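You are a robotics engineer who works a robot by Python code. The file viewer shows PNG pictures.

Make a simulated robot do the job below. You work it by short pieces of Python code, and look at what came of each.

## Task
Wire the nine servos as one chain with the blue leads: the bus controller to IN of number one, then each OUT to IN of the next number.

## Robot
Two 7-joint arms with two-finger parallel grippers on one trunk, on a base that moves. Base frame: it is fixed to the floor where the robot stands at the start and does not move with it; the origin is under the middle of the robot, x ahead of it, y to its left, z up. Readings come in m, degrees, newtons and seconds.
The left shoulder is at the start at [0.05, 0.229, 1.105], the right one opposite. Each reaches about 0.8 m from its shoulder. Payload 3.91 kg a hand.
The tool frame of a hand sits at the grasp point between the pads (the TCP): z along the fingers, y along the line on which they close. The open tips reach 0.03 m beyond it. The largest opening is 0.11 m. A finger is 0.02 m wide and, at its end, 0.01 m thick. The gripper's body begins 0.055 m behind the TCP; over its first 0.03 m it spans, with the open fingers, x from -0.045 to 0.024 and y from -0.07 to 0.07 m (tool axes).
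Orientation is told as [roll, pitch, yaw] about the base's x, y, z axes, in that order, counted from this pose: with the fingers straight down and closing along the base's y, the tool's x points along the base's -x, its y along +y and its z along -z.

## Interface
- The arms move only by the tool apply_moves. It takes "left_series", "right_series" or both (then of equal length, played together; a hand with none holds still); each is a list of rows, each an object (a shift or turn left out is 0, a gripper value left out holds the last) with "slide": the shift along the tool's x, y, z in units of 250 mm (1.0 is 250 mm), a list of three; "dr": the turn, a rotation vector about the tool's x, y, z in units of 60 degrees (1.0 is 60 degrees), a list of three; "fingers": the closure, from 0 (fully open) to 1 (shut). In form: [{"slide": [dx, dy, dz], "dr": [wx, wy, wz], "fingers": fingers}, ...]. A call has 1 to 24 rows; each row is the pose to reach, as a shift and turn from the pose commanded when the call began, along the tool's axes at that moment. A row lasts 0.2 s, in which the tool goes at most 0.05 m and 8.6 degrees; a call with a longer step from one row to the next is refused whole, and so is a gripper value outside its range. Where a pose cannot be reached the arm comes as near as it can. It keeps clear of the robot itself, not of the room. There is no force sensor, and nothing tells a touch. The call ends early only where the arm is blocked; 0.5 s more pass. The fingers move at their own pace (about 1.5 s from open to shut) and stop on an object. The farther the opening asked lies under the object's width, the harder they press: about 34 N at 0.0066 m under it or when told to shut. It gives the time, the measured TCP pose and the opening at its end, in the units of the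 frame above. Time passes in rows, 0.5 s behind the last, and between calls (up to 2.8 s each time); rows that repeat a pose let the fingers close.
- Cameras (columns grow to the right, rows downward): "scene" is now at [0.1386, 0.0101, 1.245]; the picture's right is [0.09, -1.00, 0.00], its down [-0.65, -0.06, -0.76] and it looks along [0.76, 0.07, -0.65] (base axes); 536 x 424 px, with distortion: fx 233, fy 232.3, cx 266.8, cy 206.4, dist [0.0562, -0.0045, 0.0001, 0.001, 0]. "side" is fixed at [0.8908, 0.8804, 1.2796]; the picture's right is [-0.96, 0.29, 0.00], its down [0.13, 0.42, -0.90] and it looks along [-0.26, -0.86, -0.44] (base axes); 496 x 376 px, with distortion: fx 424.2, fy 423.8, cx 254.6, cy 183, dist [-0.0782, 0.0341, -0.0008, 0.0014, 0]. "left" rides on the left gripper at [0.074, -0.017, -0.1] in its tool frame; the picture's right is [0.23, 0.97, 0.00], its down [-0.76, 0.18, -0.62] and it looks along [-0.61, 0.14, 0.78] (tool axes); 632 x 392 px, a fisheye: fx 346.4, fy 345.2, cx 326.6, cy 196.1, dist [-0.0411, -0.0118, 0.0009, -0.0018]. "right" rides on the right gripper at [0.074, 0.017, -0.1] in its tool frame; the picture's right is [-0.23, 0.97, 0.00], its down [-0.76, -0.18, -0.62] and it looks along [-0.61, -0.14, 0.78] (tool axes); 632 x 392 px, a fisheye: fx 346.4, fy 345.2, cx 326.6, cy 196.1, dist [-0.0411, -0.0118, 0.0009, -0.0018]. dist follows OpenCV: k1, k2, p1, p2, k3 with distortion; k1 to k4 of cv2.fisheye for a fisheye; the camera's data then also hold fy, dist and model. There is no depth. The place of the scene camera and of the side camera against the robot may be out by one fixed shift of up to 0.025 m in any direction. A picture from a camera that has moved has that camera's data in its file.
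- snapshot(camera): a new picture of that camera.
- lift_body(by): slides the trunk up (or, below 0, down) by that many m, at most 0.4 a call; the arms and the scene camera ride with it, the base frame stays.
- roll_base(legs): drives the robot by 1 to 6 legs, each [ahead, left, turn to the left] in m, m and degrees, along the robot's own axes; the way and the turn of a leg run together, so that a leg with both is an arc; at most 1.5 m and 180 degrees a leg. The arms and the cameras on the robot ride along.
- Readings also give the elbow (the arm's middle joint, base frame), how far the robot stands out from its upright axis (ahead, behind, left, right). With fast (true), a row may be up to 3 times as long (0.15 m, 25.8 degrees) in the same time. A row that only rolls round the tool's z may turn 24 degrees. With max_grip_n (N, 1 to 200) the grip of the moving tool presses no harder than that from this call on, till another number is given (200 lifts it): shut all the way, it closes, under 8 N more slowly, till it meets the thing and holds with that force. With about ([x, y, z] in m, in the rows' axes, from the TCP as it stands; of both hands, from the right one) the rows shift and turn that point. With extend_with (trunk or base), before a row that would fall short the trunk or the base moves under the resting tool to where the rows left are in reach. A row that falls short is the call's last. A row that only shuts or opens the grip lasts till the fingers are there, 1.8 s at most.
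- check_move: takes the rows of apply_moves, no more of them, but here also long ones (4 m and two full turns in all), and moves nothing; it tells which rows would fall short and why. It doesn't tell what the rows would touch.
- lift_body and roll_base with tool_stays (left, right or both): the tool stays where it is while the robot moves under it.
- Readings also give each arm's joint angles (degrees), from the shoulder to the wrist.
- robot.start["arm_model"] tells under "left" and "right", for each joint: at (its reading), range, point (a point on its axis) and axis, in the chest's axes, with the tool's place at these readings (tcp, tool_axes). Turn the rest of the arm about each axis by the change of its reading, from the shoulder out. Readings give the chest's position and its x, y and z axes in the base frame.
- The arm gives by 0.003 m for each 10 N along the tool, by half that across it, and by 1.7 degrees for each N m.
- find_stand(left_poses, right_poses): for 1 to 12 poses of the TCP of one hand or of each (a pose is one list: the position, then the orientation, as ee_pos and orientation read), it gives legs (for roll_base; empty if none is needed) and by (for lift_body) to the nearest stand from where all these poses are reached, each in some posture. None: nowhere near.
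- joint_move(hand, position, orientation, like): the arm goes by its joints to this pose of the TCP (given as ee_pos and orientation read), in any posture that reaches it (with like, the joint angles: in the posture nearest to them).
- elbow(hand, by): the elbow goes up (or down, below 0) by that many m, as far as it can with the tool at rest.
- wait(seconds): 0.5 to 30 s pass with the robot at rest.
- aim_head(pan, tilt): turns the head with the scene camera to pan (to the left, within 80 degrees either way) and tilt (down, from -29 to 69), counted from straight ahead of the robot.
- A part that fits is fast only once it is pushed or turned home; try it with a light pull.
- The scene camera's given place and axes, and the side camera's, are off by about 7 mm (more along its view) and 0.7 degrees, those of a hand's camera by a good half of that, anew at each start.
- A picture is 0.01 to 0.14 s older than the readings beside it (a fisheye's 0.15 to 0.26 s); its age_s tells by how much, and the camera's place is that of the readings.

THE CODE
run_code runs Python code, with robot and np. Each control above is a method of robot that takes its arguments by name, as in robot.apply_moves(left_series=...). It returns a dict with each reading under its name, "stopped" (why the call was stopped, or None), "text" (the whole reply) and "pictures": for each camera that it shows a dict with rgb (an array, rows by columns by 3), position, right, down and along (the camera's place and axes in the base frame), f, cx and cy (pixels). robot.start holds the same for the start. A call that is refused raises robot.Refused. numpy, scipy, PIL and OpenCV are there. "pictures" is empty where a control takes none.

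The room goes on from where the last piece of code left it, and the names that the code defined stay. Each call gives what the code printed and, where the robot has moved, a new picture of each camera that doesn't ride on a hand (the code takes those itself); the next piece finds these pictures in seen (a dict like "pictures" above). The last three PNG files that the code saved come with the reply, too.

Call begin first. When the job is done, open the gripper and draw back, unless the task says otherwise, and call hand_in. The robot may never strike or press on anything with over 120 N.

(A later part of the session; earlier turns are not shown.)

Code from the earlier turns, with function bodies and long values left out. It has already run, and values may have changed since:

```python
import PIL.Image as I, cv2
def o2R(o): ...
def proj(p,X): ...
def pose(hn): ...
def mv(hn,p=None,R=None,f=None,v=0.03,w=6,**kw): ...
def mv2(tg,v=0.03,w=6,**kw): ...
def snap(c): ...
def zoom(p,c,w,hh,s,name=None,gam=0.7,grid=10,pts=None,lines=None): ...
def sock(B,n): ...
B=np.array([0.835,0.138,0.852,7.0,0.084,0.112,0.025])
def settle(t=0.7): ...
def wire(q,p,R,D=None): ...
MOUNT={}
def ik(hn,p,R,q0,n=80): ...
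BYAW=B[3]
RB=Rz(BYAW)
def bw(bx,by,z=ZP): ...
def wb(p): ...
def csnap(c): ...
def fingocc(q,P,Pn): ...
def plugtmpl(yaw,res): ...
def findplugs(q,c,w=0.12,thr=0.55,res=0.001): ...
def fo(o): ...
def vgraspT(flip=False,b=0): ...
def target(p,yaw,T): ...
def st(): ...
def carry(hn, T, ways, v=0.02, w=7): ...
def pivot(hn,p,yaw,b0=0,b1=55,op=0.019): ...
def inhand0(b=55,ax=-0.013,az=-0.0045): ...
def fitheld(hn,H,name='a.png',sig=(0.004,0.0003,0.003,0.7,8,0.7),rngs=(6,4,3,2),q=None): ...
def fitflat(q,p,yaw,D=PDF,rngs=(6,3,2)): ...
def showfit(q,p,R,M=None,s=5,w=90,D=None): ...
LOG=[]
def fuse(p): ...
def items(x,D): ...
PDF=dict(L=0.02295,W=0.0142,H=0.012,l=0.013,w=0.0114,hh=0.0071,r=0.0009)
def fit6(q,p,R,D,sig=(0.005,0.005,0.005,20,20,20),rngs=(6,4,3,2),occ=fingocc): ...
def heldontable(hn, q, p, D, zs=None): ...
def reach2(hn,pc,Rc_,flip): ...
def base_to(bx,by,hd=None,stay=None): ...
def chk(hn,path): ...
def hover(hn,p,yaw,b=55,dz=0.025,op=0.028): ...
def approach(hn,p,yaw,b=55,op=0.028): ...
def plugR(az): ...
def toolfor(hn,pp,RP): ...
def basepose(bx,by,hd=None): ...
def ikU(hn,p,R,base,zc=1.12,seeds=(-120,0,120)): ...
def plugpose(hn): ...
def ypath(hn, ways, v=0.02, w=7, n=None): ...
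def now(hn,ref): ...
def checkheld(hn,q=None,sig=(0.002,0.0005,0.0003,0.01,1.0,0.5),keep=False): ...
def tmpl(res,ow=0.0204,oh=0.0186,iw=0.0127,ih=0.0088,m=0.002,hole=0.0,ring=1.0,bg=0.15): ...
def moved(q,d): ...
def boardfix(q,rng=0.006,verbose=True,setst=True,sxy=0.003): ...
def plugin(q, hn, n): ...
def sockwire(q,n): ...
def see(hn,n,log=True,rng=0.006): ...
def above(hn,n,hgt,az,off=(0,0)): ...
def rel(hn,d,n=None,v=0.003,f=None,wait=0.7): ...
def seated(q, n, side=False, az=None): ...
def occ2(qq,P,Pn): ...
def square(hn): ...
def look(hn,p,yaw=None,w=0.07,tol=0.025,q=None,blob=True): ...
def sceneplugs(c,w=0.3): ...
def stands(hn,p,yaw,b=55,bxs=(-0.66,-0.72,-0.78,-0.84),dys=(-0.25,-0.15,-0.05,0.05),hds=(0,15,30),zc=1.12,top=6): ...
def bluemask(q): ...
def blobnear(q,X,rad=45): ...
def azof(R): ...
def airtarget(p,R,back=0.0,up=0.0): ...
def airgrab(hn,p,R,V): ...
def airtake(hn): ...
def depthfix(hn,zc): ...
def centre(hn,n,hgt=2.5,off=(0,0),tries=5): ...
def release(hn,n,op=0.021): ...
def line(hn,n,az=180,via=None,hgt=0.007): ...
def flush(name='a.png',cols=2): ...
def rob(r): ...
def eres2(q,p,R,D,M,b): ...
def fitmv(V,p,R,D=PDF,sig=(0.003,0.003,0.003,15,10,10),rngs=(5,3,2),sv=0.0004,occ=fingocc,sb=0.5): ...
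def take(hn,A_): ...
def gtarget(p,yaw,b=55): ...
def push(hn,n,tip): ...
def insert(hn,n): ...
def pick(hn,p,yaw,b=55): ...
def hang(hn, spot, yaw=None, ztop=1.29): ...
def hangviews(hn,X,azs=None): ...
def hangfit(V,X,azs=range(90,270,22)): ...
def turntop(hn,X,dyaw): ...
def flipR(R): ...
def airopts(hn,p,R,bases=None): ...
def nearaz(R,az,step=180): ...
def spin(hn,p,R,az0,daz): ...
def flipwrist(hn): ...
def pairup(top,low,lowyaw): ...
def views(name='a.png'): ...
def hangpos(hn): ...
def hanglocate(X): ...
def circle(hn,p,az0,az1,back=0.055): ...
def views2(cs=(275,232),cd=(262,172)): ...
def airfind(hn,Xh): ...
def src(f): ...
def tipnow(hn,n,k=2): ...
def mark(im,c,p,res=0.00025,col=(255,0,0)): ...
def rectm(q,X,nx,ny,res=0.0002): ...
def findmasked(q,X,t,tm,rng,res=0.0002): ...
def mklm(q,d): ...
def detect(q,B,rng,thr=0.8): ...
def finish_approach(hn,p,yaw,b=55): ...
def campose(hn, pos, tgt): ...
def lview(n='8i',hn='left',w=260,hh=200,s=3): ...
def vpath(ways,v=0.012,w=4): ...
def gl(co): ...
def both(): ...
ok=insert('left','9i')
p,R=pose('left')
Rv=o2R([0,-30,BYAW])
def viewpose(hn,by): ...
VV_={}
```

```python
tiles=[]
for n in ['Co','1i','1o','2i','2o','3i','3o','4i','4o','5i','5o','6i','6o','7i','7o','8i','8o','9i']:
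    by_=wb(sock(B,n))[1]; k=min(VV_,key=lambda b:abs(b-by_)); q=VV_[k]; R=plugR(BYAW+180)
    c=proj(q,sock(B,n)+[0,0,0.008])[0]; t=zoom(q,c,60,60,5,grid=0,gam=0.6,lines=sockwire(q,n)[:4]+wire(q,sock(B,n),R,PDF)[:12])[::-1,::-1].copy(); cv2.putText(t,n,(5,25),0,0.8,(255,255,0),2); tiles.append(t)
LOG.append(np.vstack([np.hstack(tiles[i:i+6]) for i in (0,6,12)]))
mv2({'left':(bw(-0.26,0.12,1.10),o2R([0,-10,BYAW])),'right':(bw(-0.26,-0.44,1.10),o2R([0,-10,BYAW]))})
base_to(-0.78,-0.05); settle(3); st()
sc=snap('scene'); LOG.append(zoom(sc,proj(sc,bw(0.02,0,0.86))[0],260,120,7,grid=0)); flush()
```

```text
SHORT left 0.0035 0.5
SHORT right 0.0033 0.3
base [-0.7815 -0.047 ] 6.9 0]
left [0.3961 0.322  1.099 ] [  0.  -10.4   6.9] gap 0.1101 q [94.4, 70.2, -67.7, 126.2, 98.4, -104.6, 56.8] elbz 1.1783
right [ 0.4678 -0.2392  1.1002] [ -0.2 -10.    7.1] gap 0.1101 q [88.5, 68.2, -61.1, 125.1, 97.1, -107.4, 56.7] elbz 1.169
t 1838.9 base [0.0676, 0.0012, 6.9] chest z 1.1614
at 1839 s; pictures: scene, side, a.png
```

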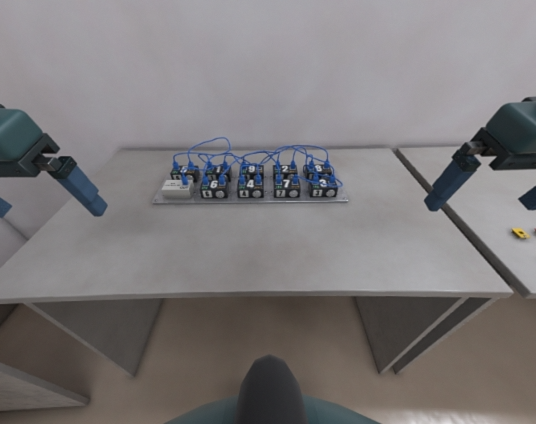

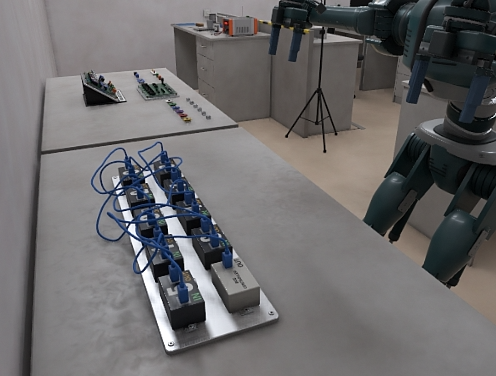

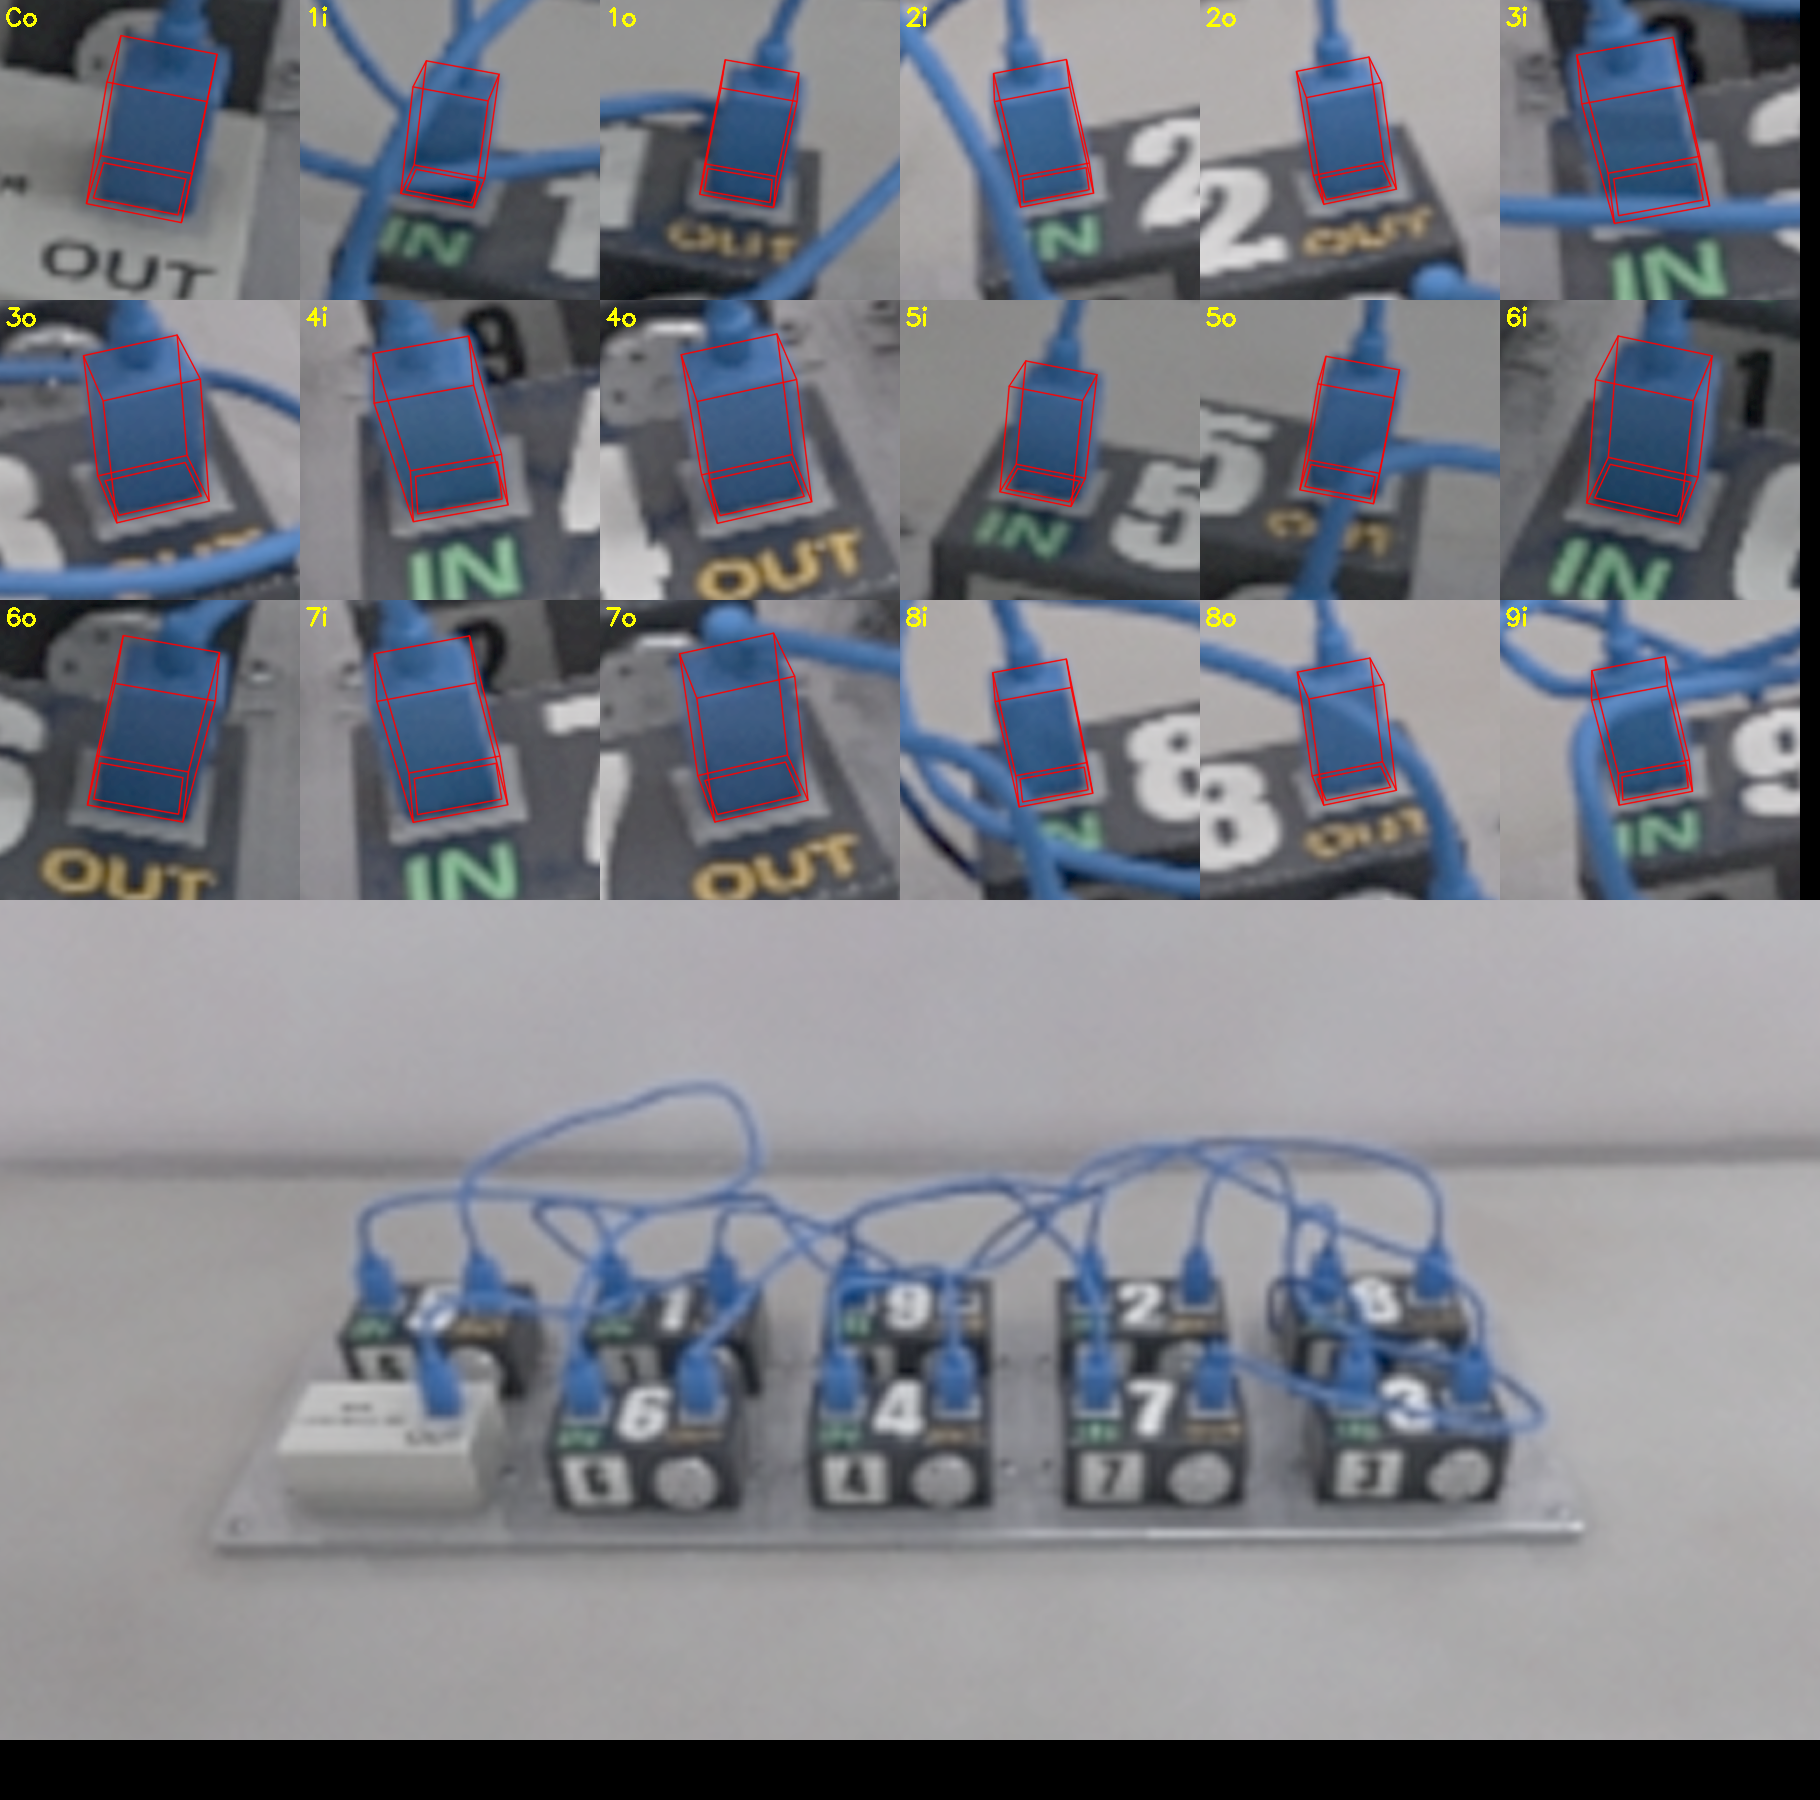

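Request:
hand_in()

```text
Handed in.
```

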